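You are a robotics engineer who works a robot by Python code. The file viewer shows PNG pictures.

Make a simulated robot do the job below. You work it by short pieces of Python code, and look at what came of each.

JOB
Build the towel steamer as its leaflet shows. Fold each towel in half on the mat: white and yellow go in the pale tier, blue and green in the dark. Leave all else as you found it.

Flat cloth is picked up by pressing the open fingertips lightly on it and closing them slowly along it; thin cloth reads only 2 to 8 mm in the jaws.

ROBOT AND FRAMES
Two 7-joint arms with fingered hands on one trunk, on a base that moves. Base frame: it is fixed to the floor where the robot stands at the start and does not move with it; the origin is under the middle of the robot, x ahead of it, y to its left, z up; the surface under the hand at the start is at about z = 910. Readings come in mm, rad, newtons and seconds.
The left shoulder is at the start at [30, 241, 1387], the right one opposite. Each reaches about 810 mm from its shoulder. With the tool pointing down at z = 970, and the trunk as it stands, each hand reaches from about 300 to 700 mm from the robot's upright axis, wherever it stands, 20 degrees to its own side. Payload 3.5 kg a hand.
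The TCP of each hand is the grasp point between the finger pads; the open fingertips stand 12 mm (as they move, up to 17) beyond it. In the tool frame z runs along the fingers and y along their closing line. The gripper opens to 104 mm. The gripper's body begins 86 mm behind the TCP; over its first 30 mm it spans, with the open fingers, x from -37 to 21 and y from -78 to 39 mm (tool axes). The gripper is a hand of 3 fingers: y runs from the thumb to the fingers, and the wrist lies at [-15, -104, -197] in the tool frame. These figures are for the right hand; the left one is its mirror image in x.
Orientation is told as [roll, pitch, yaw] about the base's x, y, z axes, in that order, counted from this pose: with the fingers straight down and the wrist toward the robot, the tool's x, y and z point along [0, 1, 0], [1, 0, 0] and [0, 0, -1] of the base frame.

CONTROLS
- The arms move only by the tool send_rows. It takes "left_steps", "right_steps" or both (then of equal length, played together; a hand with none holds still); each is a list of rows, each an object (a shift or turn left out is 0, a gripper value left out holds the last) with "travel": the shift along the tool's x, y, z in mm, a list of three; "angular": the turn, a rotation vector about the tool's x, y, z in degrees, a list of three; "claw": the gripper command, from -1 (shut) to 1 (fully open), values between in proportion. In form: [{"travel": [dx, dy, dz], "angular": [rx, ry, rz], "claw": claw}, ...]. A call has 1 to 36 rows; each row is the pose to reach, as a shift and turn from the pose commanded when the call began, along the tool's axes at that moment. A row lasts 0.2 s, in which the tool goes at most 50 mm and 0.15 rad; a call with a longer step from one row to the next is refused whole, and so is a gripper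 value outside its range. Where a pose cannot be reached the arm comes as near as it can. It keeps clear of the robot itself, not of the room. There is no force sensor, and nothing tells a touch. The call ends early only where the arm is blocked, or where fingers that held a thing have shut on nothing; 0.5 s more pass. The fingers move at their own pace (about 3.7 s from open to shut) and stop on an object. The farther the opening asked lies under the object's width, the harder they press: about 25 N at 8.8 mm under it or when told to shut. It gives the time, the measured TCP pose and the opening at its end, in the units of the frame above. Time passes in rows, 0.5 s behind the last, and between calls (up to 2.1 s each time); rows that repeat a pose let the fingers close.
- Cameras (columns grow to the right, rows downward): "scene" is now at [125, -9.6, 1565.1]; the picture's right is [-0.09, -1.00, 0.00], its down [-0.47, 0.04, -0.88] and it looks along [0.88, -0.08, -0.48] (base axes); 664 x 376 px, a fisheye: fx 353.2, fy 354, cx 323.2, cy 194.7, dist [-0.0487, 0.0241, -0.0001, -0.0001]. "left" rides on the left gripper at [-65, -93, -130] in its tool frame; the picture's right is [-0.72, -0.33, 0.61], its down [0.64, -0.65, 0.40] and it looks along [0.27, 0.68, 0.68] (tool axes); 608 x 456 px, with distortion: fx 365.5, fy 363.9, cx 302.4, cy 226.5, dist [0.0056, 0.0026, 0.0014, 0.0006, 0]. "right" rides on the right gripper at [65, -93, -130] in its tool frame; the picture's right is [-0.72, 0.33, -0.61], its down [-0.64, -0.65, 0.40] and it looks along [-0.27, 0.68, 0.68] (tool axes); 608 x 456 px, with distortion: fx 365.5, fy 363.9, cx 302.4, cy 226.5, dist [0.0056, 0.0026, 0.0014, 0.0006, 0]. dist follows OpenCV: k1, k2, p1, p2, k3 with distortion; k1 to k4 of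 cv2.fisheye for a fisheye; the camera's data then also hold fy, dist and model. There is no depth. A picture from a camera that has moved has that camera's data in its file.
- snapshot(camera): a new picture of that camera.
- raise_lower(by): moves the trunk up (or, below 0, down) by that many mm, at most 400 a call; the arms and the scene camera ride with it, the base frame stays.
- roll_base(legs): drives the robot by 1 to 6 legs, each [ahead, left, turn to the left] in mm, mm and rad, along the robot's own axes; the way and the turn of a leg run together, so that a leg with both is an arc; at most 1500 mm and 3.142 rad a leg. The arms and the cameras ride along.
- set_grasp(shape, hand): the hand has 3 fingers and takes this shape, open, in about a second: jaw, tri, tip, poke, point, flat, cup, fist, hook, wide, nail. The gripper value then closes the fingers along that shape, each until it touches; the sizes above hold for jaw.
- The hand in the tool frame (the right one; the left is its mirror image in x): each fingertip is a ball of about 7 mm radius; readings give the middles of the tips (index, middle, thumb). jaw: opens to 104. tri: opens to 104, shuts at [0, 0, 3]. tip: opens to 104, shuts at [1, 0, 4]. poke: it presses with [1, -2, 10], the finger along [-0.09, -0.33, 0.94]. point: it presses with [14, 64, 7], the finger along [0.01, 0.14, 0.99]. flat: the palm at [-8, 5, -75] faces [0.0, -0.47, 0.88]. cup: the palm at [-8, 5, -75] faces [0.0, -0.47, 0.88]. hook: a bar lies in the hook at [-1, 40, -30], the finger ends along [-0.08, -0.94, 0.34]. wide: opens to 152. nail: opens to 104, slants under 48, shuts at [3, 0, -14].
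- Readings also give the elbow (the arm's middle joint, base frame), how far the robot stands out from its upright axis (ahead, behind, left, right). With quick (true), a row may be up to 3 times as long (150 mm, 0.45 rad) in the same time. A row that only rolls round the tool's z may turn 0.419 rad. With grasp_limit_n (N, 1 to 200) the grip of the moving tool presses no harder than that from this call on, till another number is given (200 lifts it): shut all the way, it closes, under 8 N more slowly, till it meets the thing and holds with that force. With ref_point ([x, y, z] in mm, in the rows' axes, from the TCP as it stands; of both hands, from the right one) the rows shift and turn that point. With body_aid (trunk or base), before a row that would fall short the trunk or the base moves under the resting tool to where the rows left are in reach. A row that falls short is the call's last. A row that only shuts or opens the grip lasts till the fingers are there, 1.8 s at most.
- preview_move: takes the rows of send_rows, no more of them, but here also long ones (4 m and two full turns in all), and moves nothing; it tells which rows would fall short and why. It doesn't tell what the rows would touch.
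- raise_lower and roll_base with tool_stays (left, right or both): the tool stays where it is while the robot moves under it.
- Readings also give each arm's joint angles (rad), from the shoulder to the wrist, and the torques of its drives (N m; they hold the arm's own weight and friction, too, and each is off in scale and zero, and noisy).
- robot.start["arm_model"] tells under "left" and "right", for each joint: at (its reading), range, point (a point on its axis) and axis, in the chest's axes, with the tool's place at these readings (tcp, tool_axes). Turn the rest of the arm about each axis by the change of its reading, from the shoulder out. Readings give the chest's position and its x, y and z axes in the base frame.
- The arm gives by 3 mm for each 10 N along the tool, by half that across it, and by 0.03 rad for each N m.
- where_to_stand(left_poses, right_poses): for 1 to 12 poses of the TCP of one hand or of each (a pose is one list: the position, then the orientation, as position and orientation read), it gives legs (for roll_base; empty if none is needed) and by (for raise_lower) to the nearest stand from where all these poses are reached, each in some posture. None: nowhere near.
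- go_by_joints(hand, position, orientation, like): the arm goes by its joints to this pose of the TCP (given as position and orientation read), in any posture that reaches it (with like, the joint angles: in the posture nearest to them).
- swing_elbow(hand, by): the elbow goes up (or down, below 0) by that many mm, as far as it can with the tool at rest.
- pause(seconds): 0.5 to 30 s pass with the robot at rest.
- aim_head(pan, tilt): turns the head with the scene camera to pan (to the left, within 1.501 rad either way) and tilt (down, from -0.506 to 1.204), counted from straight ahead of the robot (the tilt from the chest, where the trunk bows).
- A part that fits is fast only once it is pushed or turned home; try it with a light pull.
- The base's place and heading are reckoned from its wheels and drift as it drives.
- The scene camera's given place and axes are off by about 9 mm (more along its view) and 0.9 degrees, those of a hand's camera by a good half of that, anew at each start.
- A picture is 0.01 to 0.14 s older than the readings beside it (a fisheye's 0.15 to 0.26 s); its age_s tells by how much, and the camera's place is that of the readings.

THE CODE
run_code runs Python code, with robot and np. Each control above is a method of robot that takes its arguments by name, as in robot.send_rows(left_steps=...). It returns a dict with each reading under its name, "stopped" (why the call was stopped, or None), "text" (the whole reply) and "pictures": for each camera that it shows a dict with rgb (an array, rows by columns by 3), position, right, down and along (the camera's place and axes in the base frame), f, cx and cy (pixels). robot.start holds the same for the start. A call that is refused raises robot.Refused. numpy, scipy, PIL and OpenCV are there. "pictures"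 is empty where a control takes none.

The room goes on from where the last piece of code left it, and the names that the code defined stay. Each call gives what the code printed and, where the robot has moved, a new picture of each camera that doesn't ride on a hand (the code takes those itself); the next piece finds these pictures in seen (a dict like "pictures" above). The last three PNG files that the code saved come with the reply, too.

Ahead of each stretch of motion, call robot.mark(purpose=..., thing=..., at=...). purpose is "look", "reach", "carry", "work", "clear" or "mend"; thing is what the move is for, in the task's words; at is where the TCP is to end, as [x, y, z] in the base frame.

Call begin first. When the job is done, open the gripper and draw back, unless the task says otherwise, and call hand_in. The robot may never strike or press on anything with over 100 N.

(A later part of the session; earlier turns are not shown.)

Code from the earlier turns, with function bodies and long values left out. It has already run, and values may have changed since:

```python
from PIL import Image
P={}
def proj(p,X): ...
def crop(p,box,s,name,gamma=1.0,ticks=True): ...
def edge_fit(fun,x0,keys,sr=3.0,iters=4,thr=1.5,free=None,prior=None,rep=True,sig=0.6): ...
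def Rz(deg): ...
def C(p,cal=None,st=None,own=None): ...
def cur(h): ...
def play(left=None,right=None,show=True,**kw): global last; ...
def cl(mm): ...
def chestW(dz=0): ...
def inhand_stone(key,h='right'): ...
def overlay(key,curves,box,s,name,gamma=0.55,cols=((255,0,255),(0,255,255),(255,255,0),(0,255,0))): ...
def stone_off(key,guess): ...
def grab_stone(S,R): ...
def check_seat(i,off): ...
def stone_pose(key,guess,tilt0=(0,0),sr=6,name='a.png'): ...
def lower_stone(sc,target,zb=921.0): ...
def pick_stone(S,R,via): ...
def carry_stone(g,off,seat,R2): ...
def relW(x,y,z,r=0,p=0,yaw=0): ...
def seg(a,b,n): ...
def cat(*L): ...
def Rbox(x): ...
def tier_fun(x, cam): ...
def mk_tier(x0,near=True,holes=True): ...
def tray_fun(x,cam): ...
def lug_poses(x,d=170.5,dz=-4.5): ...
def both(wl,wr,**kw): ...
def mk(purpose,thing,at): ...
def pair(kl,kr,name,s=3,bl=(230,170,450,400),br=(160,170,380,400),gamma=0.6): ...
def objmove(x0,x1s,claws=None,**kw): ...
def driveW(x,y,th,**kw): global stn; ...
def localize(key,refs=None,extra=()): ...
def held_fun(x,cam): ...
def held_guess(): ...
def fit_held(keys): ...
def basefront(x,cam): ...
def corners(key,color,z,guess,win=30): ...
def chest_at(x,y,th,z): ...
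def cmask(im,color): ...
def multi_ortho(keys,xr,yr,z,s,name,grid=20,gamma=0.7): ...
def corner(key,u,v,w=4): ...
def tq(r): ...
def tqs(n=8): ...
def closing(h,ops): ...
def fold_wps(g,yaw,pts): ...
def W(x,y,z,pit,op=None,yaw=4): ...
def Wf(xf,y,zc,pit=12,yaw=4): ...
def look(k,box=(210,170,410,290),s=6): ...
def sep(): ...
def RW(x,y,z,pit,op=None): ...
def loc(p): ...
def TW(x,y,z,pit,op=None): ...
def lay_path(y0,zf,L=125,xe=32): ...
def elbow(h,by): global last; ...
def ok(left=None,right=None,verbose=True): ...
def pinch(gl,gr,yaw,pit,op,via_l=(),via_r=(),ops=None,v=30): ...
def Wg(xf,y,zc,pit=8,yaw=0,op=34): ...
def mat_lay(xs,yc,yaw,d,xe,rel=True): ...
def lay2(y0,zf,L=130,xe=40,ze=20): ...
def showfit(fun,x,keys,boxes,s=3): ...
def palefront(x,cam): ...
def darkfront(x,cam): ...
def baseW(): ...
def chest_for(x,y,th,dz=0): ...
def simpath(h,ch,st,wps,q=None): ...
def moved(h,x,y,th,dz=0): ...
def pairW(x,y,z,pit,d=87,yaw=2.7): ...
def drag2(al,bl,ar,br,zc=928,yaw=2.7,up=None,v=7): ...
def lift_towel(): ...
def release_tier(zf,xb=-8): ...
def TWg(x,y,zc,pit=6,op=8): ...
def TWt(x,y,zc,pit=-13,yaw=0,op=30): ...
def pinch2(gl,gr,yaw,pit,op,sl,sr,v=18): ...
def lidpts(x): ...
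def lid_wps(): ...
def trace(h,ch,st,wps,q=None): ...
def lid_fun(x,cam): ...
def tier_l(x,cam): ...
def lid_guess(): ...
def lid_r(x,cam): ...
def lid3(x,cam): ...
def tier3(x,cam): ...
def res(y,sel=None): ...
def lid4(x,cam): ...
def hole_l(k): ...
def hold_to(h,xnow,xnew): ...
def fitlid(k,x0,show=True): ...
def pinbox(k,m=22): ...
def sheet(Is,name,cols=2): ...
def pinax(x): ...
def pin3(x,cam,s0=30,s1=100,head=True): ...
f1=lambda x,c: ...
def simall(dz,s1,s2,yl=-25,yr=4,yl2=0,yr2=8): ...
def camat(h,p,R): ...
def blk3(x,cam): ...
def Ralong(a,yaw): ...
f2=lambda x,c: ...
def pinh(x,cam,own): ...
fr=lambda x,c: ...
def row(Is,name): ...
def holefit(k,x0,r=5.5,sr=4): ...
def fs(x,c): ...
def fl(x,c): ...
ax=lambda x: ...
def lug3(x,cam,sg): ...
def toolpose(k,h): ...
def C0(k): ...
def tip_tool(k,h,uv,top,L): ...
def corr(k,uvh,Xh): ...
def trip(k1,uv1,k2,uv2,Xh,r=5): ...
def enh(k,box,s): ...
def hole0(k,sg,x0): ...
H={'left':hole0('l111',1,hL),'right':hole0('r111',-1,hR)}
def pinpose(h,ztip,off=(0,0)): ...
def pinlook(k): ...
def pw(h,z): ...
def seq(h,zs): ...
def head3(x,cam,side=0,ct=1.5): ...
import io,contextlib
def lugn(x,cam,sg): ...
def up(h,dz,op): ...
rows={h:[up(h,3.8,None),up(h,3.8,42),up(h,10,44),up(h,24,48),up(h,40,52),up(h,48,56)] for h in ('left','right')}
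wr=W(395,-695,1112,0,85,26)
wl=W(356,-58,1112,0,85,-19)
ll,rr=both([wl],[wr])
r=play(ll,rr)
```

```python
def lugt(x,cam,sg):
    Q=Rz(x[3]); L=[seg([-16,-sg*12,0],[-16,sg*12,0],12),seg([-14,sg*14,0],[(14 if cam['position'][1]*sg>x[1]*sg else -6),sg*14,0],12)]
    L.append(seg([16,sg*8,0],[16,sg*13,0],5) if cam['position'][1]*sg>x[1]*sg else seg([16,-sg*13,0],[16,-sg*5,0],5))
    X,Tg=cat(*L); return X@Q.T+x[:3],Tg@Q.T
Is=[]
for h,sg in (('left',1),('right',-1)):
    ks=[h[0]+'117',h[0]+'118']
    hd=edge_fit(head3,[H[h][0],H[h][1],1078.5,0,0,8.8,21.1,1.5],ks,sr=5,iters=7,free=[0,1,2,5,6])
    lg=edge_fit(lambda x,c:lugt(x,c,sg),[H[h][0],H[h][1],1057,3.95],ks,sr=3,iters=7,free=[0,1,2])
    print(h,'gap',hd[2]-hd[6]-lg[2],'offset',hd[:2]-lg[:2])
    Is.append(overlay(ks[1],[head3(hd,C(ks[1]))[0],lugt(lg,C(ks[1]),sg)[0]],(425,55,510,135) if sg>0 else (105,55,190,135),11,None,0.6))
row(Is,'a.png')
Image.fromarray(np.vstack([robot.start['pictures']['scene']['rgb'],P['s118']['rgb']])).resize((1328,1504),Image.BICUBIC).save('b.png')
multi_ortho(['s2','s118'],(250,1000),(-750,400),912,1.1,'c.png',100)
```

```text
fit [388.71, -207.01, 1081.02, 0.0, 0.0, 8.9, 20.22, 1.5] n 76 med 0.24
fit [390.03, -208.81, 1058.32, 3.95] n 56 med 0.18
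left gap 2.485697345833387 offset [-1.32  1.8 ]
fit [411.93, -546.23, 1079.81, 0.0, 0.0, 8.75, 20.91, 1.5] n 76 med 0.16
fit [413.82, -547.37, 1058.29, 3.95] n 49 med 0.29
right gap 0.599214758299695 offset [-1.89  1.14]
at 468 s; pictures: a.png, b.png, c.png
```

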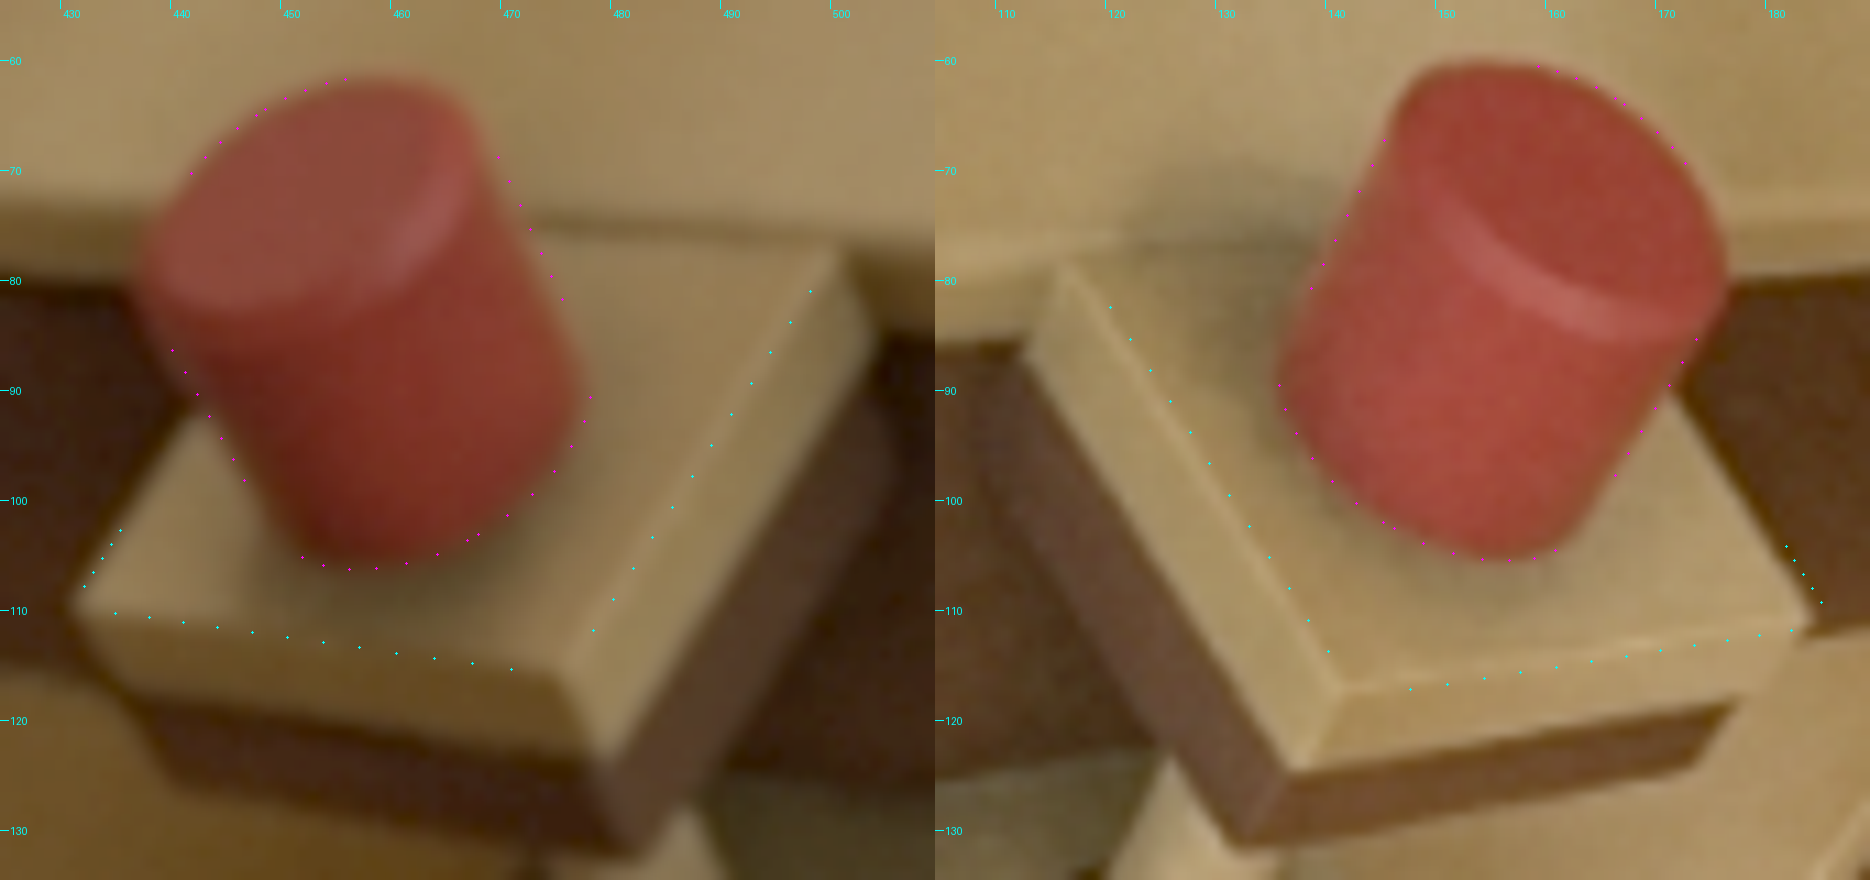

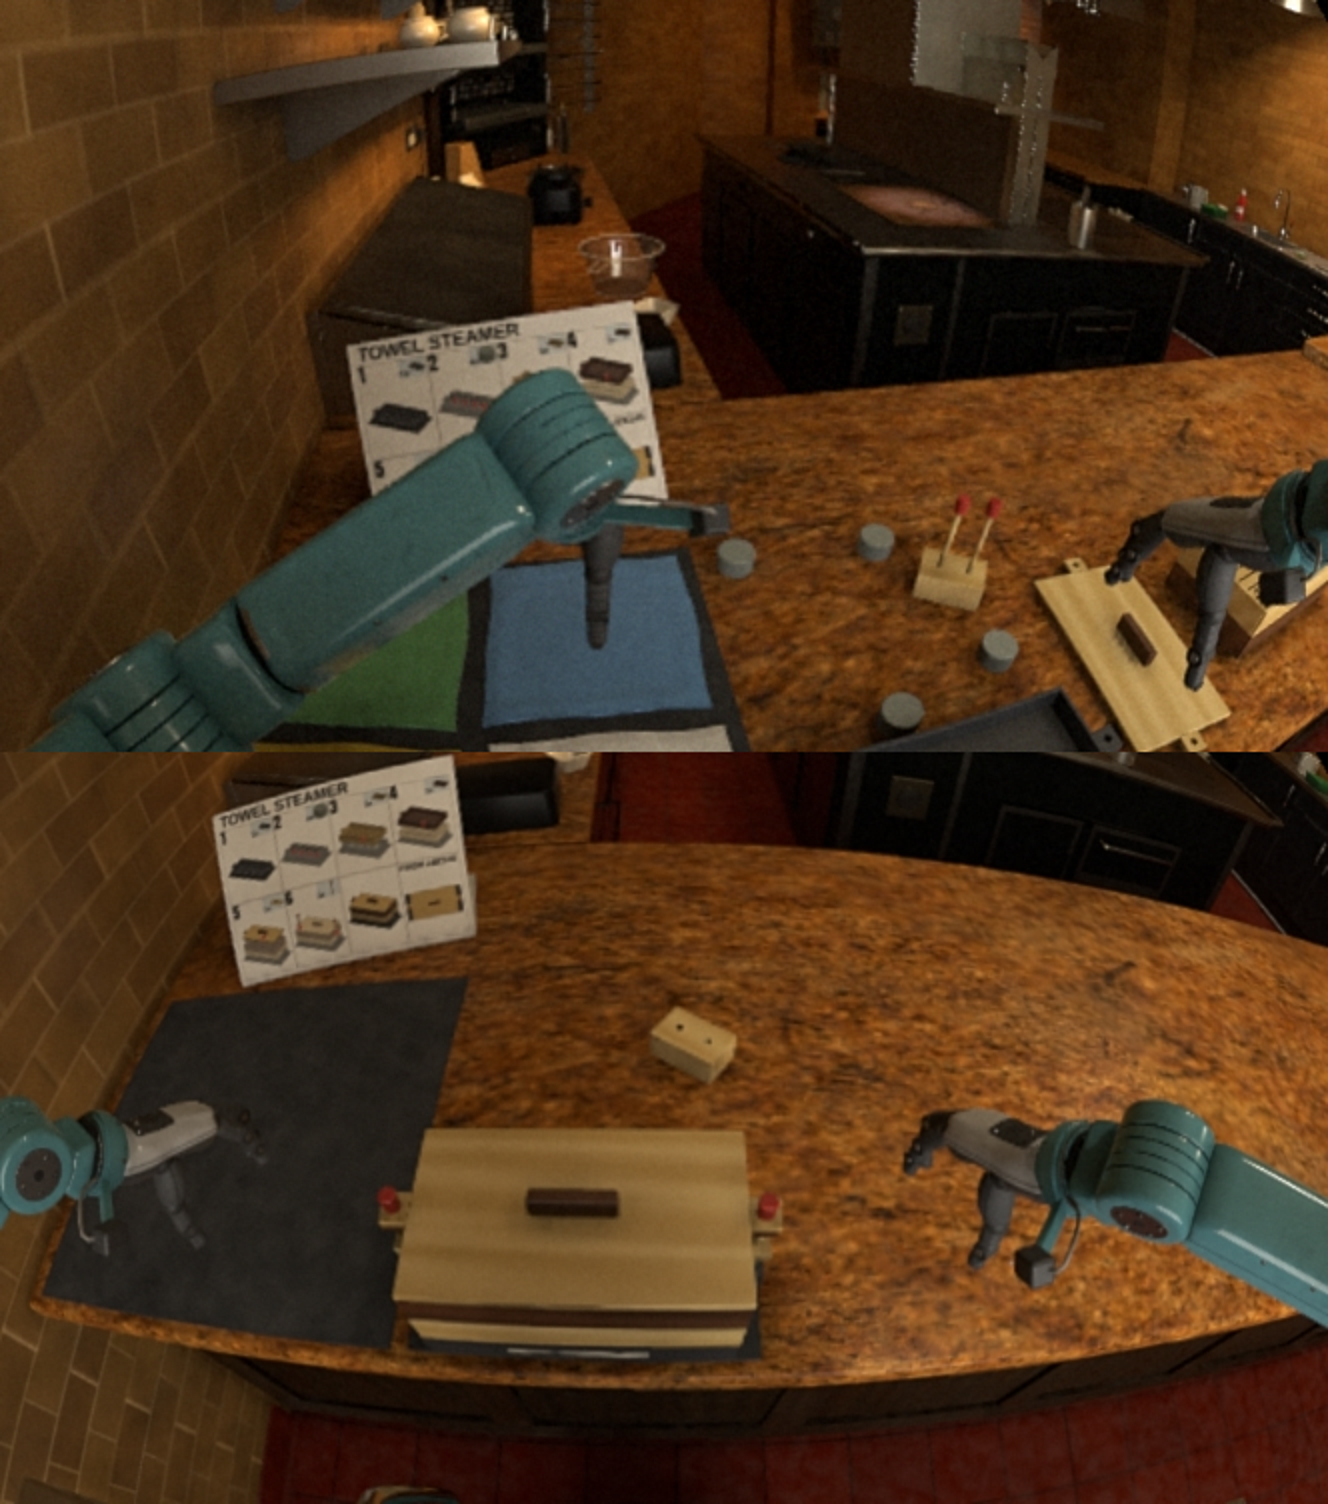

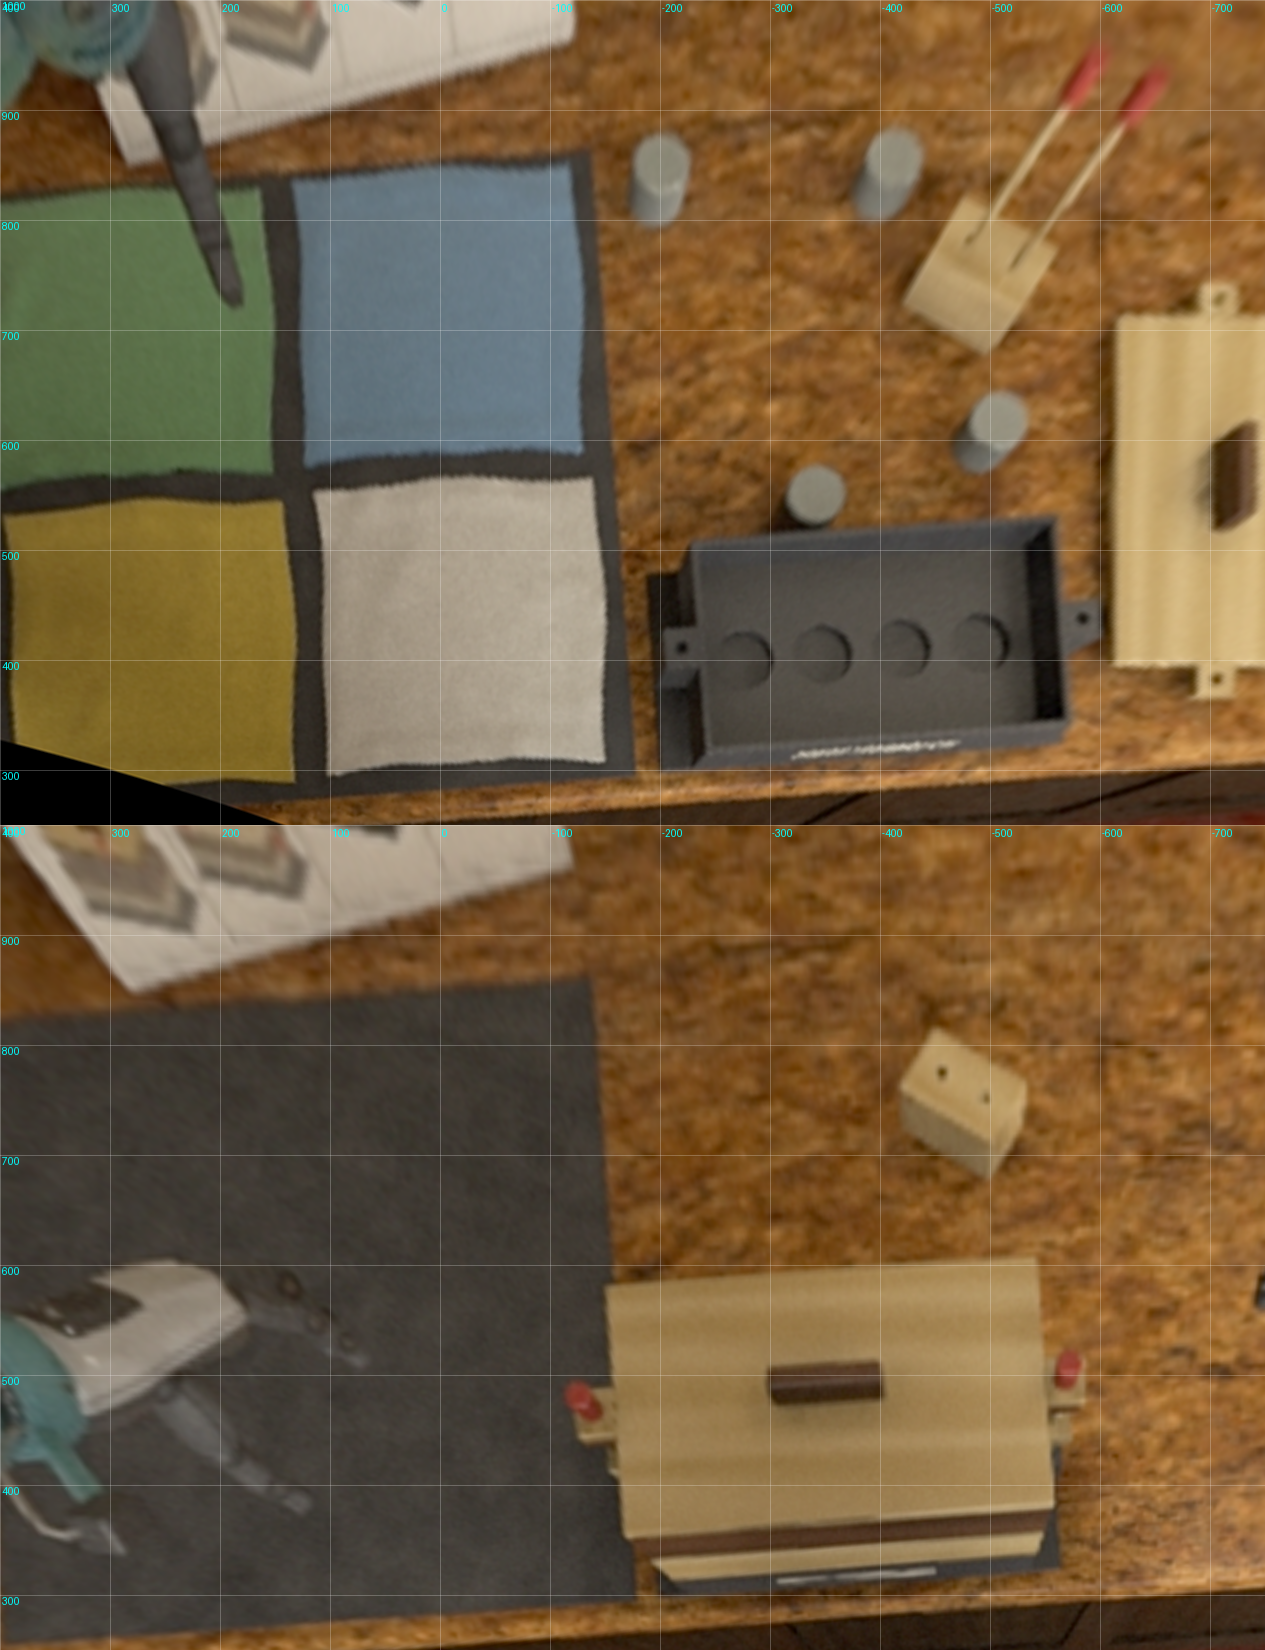

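```python
def lugv(x,cam,sg):
    Q=Rz(x[3]); out=cam['position'][1]*sg>x[1]*sg; b=-6.0
    if out:
        L=[seg([-16,-sg*11,b],[-16,sg*12,b],14),seg([-14,sg*14,b],[14,sg*14,b],14),seg([16,sg*4,0],[16,sg*13,0],8),seg([-14,-sg*14,0],[-2,-sg*14,0],5)]
    else:
        L=[seg([-16,-sg*11,b],[-16,sg*12,b],14),seg([-14,sg*14,0],[-3,sg*14,0],8),seg([16,-sg*13,0],[16,-sg*4,0],8),seg([-14,-sg*14,0],[14,-sg*14,0],10)]
    X,Tg=cat(*L[:3]); return X@Q.T+x[:3],Tg@Q.T
Is=[]
for h,sg in (('left',1),('right',-1)):
    ks=[h[0]+'117',h[0]+'118']; lg={}
    for k in ks:
        with contextlib.redirect_stdout(io.StringIO()): lg[k]=edge_fit(lambda x,c:lugv(x,c,sg),[H[h][0],H[h][1],1057,3.95],[k],sr=3,iters=7,free=[0,1])
        box={'l117':(320,280,405,370),'l118':(425,55,510,145),'r117':(195,280,280,370),'r118':(105,55,190,145)}[k]
        Is.append(overlay(k,[lugv(lg[k],C(k),sg)[0]],box,5,None,0.6))
    print(h,[lg[k][:2].round(2) for k in ks])
    for g in (-2,0,2,4):
        o=[]
        for k in ks:
            with contextlib.redirect_stdout(io.StringIO()): x=edge_fit(head3,[*(lg[k][:2]+[-0.8,0.8]),1057+g+21.6,0,0,8.75,21.2,1.5],[k],sr=5,iters=7,free=[0,1,5,6])
            xc=x[:2]-lg[k][:2]
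            # shift for the fitted length: compare mid-heights
            v=(x[:3]-C(k)['position']); dz=(21.2-x[6])/2; xc=xc+v[:2]/-v[2]*dz
            o.append(xc)
        print('  gap',g,np.round(o,2).tolist(),'diff',(o[0]-o[1]).round(2))
row(Is,'a.png')
```

```text
left [array([ 389.87, -208.32]), array([ 389.41, -208.51])]
  gap -2 [[-12349.84, -8184.95], [1.83, -0.08]] diff [-12351.67  -8184.87]
  gap 0 [[0.29, 2.22], [1.96, -0.23]] diff [-1.68  2.45]
  gap 2 [[-0.85, 1.46], [0.27, 1.1]] diff [-1.12  0.36]
  gap 4 [[-2.0, 0.7], [-1.43, 2.42]] diff [-0.57 -1.72]
right [array([ 412.99, -546.72]), array([ 413.67, -547.05])]
  gap -2 [[1.06, -0.67], [0.85, 3.37]] diff [ 0.21 -4.05]
  gap 0 [[-0.15, 0.0], [-0.73, 1.85]] diff [ 0.58 -1.85]
  gap 2 [[-1.36, 0.68], [-2.31, 0.33]] diff [0.95 0.35]
  gap 4 [[-2.57, 1.36], [-3.89, -1.19]] diff [1.32 2.55]
at 468 s; pictures: a.png
```

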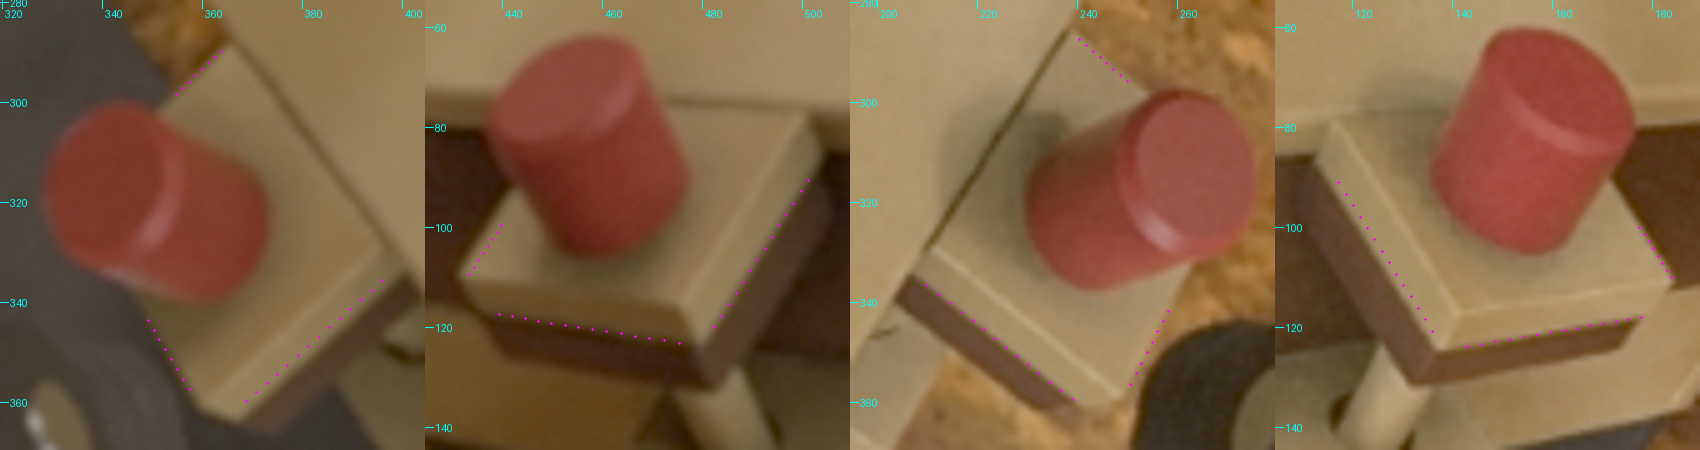

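Request:
hand_in()

```text
Handed in.
```

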